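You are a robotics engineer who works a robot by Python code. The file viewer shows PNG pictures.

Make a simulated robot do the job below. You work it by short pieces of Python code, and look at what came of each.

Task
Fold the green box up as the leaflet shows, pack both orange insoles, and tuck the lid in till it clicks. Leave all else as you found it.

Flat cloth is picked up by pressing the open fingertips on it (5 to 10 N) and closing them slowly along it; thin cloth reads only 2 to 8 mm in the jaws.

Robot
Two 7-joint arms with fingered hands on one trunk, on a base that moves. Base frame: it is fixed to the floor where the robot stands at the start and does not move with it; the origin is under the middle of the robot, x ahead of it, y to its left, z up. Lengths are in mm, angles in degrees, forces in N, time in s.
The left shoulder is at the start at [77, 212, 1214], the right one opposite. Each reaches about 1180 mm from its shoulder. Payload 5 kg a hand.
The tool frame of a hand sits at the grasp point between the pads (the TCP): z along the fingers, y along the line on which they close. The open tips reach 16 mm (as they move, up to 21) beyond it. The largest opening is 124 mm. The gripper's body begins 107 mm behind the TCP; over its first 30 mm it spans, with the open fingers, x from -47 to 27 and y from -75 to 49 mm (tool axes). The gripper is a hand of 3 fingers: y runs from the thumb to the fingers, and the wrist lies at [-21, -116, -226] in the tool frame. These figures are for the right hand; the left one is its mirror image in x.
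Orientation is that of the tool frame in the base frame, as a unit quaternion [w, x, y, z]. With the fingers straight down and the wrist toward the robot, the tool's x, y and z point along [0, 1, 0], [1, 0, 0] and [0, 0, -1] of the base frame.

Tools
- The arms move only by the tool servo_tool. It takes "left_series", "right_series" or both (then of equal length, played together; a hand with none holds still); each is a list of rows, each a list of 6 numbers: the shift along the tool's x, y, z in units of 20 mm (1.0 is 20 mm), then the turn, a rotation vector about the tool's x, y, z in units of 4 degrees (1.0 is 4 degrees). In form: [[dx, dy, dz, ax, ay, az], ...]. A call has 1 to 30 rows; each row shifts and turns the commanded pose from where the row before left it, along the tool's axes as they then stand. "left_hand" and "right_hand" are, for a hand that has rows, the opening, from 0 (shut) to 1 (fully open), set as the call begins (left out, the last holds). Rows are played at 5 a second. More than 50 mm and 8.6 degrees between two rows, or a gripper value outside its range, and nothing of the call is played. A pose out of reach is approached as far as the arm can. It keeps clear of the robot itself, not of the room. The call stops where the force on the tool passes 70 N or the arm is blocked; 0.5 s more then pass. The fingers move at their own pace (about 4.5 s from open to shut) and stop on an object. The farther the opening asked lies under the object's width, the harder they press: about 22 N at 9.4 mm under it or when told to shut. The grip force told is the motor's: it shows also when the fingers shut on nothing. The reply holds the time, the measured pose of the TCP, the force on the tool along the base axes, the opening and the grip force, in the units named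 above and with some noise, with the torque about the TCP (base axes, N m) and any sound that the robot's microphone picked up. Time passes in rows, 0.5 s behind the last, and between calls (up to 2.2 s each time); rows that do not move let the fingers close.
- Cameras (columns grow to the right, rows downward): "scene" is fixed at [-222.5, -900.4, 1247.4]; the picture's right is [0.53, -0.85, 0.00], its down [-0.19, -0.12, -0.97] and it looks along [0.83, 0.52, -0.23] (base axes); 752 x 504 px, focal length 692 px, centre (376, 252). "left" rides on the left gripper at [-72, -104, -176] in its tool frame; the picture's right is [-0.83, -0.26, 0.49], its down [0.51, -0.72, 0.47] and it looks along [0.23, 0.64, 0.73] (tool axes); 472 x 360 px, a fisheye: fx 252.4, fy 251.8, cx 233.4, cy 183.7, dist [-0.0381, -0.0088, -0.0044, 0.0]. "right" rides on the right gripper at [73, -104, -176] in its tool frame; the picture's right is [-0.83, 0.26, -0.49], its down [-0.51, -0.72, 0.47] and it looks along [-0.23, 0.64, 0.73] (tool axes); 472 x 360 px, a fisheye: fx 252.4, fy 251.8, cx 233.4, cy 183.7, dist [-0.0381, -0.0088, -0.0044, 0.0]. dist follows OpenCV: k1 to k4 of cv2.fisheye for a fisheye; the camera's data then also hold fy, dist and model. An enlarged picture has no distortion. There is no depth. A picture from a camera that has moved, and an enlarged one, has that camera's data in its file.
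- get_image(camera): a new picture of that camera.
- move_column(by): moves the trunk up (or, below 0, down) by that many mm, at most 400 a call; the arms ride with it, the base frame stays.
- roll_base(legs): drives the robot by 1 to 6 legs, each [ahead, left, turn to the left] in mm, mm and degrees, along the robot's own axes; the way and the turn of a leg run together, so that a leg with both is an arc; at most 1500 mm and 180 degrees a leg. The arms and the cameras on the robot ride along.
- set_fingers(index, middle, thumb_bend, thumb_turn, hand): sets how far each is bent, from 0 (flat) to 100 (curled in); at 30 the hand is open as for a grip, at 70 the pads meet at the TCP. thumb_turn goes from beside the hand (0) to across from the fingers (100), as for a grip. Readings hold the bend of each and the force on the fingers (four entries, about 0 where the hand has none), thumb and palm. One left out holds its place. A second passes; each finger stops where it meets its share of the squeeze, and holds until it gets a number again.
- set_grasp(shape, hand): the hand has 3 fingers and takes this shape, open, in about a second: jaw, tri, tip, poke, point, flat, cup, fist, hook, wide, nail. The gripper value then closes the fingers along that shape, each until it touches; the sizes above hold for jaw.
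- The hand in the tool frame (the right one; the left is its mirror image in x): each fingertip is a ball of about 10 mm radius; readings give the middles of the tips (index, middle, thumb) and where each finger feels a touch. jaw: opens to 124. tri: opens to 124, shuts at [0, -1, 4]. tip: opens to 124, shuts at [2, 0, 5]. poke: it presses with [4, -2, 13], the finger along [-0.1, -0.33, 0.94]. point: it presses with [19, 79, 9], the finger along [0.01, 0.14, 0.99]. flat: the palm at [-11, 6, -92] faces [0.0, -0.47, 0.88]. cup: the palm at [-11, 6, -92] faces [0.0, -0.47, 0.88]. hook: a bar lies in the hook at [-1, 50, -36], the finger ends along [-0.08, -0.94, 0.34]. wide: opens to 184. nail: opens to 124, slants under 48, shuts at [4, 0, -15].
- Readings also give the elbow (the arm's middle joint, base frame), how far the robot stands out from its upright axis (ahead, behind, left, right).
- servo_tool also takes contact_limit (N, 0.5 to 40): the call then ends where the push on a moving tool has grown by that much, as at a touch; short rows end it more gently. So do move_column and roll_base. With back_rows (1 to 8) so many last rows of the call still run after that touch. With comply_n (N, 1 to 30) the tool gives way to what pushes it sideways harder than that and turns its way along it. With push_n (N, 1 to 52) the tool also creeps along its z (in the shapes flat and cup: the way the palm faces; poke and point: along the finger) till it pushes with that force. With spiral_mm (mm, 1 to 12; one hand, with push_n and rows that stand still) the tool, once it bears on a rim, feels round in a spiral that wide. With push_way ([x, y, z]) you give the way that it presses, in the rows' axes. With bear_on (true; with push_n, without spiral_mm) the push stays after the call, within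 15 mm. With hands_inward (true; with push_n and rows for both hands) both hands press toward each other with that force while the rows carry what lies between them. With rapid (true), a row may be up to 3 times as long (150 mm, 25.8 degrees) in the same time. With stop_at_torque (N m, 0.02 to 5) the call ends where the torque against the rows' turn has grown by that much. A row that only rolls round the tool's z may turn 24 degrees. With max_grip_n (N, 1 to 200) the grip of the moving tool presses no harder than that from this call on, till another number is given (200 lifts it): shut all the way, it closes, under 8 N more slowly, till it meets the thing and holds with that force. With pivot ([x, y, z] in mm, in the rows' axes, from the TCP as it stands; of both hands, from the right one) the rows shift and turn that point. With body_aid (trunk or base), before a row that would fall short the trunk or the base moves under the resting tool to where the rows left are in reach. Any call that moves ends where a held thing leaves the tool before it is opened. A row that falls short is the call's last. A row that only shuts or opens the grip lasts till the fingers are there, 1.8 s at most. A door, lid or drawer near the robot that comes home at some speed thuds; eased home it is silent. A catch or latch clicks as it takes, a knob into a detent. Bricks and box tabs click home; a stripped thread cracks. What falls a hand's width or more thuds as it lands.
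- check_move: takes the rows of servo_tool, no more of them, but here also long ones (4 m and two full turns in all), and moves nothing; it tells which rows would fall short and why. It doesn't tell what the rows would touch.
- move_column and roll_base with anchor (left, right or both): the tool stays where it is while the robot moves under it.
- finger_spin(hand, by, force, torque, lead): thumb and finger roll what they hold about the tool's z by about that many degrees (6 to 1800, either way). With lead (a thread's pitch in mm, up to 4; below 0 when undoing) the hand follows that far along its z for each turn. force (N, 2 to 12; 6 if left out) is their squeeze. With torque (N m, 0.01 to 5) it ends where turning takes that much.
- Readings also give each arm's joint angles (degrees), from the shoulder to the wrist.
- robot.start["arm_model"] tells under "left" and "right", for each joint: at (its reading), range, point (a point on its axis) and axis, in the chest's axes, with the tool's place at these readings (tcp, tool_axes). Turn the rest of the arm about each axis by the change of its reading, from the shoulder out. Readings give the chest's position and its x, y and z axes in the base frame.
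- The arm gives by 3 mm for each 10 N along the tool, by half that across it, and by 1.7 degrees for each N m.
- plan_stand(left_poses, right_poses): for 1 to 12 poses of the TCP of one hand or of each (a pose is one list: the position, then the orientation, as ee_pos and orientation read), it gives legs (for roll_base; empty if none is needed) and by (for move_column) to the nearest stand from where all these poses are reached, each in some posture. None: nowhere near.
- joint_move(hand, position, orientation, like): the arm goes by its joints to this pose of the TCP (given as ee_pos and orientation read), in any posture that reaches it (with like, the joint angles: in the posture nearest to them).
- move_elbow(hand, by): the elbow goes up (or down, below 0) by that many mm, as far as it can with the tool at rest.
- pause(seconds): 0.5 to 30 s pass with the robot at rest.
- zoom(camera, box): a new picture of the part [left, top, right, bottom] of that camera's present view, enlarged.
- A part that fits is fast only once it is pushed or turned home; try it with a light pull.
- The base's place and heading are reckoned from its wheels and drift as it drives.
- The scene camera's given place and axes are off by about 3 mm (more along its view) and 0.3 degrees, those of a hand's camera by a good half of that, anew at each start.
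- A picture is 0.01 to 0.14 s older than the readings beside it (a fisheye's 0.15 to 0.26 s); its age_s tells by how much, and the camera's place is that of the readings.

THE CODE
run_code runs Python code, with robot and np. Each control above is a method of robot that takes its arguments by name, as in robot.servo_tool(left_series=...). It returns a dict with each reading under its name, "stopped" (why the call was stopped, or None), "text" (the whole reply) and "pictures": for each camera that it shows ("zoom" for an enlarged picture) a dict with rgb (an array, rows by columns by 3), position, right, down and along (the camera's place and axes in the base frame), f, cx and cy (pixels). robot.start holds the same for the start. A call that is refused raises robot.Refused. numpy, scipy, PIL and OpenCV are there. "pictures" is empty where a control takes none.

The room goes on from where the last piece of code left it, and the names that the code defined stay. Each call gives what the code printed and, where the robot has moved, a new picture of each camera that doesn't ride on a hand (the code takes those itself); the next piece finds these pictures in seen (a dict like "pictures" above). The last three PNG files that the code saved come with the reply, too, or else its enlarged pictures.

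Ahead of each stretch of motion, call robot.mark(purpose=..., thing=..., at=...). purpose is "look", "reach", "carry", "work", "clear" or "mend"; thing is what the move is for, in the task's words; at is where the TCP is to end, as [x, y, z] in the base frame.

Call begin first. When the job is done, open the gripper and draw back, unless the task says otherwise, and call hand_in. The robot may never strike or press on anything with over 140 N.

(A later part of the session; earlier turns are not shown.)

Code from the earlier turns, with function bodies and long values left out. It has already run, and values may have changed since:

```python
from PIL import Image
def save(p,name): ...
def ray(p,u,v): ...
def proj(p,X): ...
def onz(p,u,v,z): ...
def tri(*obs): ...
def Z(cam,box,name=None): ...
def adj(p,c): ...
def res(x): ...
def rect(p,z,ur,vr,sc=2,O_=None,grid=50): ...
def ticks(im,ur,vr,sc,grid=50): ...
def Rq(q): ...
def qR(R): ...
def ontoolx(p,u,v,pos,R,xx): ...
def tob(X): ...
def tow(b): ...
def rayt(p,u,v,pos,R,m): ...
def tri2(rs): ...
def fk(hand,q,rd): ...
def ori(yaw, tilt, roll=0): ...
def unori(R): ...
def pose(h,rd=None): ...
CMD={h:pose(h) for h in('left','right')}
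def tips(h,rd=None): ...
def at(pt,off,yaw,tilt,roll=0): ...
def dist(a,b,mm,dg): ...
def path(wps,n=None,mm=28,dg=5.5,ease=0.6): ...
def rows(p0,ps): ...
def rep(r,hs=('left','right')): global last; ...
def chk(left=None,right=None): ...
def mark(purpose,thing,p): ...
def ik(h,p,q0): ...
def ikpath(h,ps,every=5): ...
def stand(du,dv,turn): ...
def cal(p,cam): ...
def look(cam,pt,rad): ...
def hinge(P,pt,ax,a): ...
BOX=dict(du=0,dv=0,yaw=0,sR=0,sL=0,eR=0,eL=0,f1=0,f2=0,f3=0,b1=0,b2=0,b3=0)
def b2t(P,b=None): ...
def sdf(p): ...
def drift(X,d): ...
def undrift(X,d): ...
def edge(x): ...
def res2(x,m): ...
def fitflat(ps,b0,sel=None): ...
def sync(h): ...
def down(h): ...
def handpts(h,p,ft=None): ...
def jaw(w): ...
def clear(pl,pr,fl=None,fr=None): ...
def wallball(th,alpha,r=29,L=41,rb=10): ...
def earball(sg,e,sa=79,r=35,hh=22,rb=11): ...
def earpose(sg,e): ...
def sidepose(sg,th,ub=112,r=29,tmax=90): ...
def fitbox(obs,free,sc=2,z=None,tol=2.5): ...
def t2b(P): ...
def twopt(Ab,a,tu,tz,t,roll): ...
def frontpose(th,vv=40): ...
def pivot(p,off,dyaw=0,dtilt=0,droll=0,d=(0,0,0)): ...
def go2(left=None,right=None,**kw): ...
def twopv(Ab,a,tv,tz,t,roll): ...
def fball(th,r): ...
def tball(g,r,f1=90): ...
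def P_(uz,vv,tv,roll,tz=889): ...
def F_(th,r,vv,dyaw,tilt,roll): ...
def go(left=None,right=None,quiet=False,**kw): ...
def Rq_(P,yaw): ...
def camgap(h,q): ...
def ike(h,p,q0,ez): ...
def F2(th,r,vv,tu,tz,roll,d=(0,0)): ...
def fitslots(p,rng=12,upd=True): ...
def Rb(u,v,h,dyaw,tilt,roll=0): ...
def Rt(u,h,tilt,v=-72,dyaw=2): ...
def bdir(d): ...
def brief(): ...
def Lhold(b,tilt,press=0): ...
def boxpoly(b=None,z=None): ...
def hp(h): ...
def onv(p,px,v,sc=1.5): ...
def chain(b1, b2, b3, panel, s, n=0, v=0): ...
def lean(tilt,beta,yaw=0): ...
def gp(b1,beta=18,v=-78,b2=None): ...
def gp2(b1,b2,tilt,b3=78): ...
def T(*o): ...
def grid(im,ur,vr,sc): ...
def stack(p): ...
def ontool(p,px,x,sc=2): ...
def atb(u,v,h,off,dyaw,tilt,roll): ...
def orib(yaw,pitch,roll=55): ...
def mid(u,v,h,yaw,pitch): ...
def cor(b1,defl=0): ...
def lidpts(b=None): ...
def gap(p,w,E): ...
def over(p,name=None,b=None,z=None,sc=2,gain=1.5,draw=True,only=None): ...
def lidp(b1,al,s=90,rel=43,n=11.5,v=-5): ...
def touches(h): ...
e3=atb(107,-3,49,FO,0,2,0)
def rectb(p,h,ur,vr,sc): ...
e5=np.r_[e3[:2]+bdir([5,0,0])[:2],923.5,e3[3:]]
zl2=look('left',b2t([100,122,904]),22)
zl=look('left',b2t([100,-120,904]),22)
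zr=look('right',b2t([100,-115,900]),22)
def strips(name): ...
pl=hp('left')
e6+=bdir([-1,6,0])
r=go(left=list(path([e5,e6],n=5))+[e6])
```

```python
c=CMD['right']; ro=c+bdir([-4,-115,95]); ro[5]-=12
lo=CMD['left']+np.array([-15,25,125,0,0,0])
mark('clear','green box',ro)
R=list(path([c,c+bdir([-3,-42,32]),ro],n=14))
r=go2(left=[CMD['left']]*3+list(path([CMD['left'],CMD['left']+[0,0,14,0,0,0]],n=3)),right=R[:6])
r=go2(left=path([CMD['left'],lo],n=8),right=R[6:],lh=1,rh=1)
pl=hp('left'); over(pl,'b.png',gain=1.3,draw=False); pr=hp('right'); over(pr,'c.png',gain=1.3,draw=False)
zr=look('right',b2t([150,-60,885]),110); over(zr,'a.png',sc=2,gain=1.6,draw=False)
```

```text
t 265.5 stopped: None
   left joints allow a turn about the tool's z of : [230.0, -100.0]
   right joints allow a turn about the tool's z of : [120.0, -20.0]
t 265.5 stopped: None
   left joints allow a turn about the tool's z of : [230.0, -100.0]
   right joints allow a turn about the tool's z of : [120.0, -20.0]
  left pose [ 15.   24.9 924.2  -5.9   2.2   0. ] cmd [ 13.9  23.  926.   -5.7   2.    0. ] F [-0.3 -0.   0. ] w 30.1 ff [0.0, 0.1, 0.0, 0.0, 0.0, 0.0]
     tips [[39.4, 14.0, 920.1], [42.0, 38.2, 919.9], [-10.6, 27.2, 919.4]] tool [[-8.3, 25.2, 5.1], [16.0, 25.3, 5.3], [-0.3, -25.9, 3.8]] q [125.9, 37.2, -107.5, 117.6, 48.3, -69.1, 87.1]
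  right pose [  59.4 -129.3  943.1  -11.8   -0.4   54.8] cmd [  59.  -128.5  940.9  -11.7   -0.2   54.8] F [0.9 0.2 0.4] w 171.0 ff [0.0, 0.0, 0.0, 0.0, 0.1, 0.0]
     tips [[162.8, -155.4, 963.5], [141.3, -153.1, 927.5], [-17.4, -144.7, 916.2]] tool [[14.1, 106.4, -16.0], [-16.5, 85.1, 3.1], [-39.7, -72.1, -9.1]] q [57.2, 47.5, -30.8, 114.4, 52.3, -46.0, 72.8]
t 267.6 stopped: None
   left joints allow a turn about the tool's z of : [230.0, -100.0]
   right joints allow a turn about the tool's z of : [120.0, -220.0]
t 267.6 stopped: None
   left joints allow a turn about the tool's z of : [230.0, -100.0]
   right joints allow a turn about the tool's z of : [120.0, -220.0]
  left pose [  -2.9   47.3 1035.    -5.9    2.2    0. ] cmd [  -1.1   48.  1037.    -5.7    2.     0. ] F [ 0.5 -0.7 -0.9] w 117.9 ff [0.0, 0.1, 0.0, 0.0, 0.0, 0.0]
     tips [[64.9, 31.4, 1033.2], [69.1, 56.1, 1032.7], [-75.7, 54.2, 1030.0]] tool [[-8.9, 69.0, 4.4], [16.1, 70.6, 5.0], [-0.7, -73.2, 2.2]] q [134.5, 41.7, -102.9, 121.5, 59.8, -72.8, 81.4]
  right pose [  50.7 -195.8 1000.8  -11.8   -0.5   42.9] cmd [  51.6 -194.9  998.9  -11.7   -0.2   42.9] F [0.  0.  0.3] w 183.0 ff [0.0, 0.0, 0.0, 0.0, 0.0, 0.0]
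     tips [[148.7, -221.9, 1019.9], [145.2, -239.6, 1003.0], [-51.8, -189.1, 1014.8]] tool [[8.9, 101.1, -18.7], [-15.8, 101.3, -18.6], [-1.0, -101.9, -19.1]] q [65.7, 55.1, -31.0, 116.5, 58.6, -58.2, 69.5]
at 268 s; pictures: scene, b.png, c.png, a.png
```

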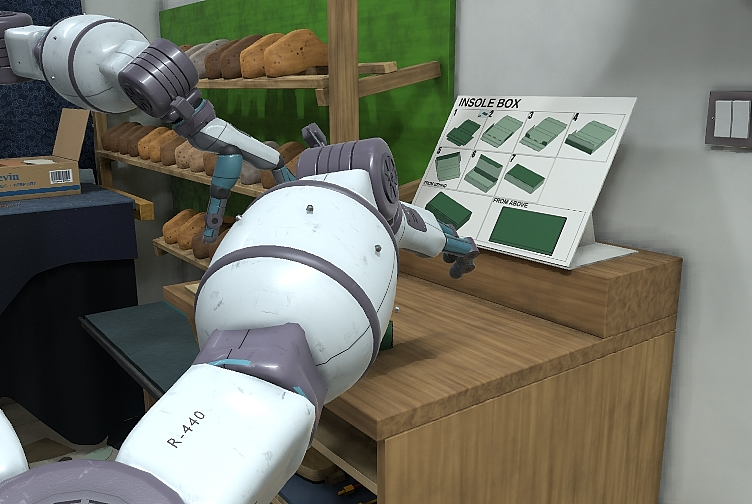

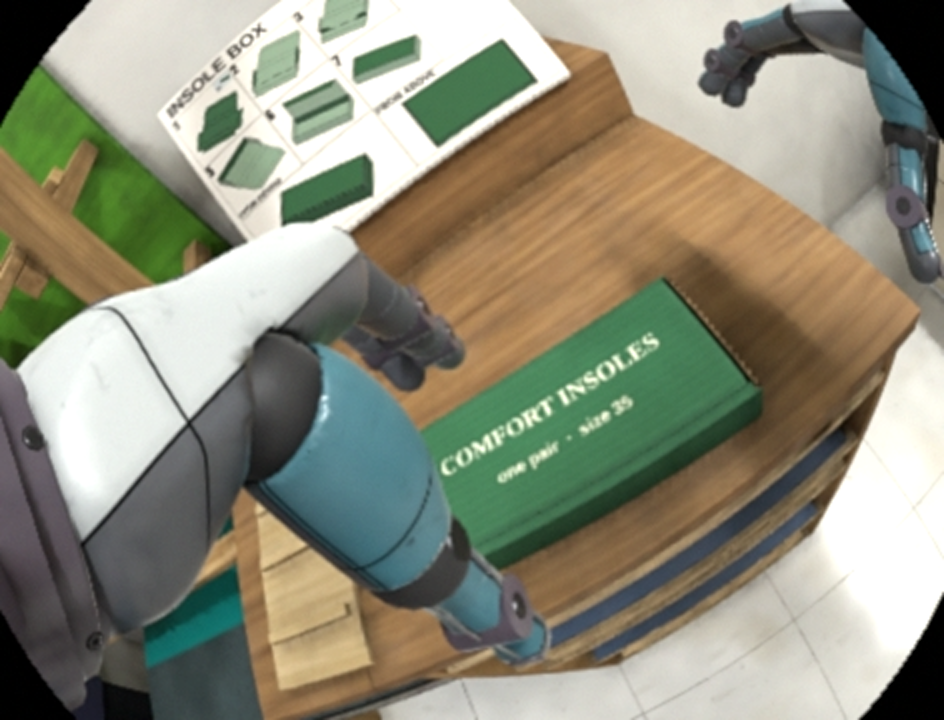

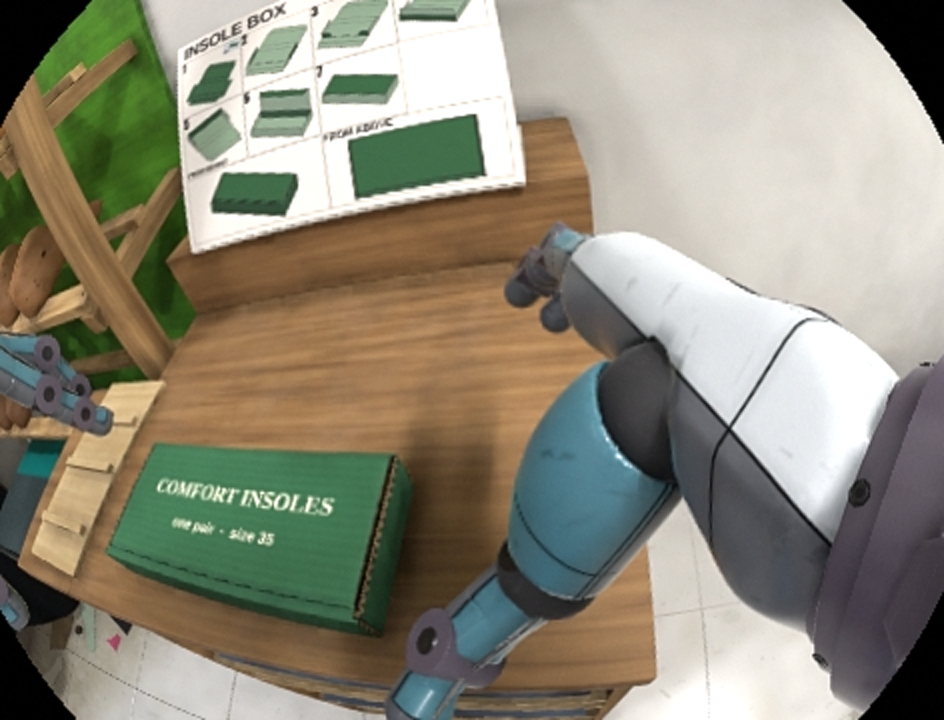

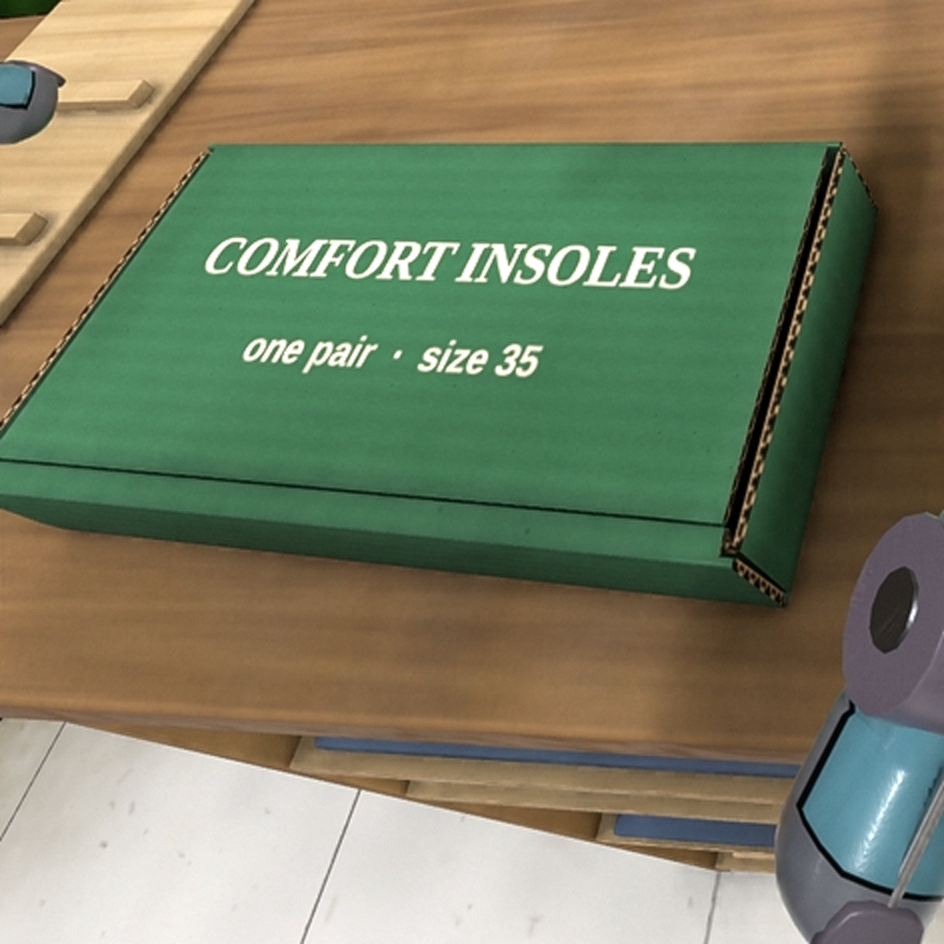

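```python
r=robot.pause(seconds=3); rep(r,())
BOX.update(b1=90,b2=90,b3=90)
zr=look('right',b2t([150,0,885]),150); over(zr,'b.png',sc=2,gain=1.5,draw=False)
strips('a.png')
```

```text
t 273.2 stopped: None
   left_mean force : [-0.06, 0.17, 0.15]
   right_mean force : [-0.26, -0.08, -0.08]
at 274 s; pictures: scene, b.png, a.png
```

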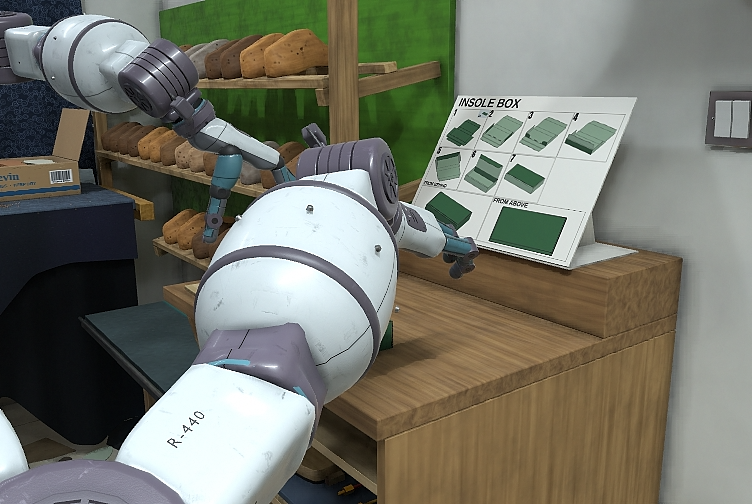

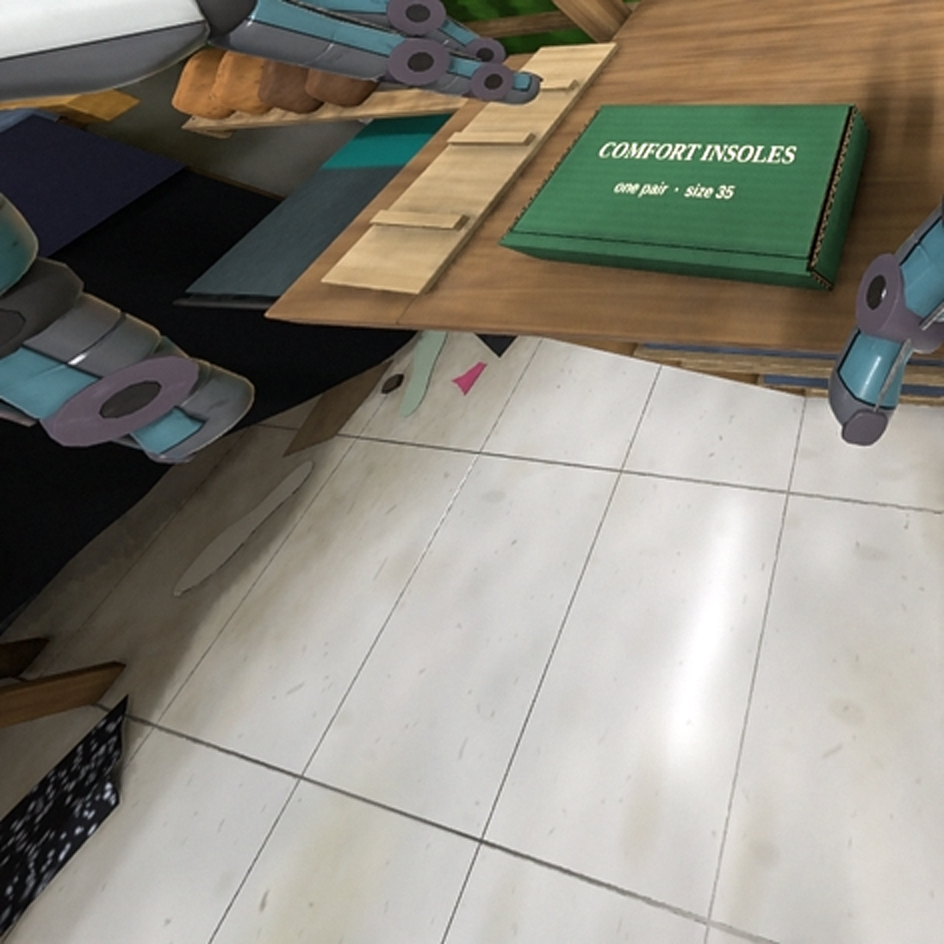

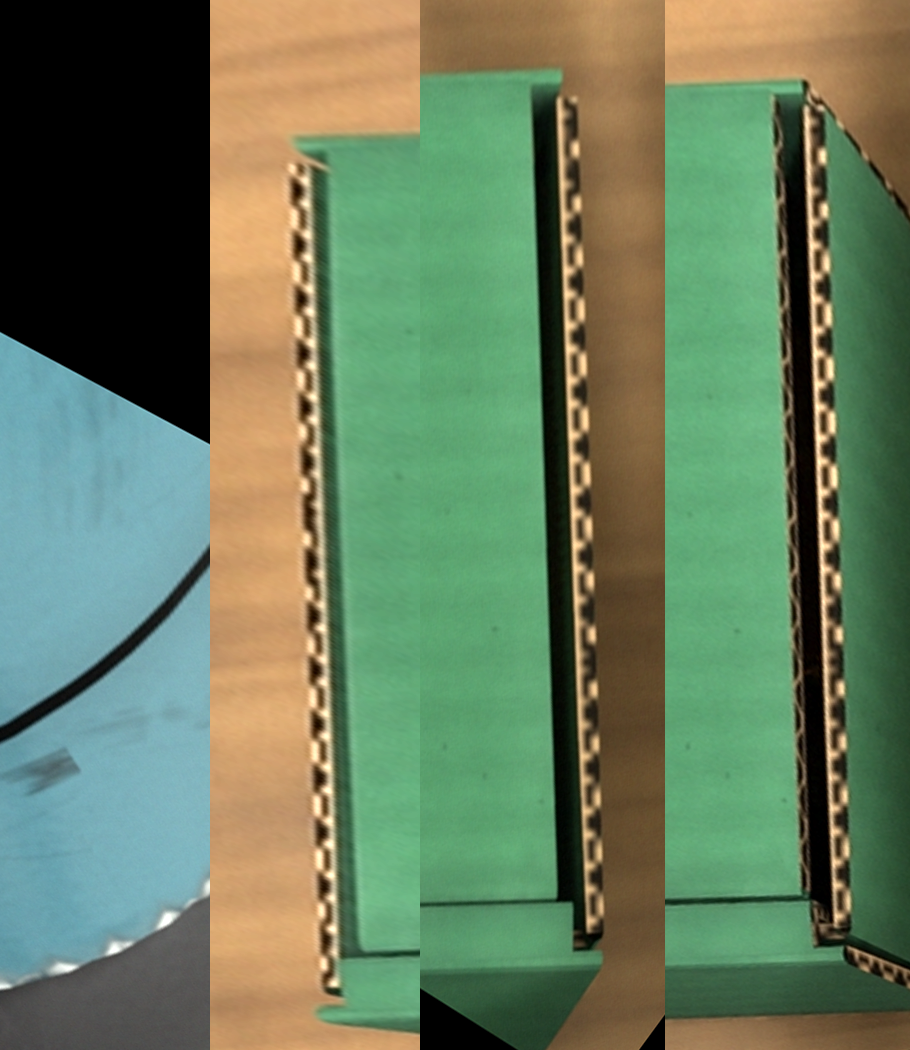

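Request:
hand_in()

```text
Handed in.
```

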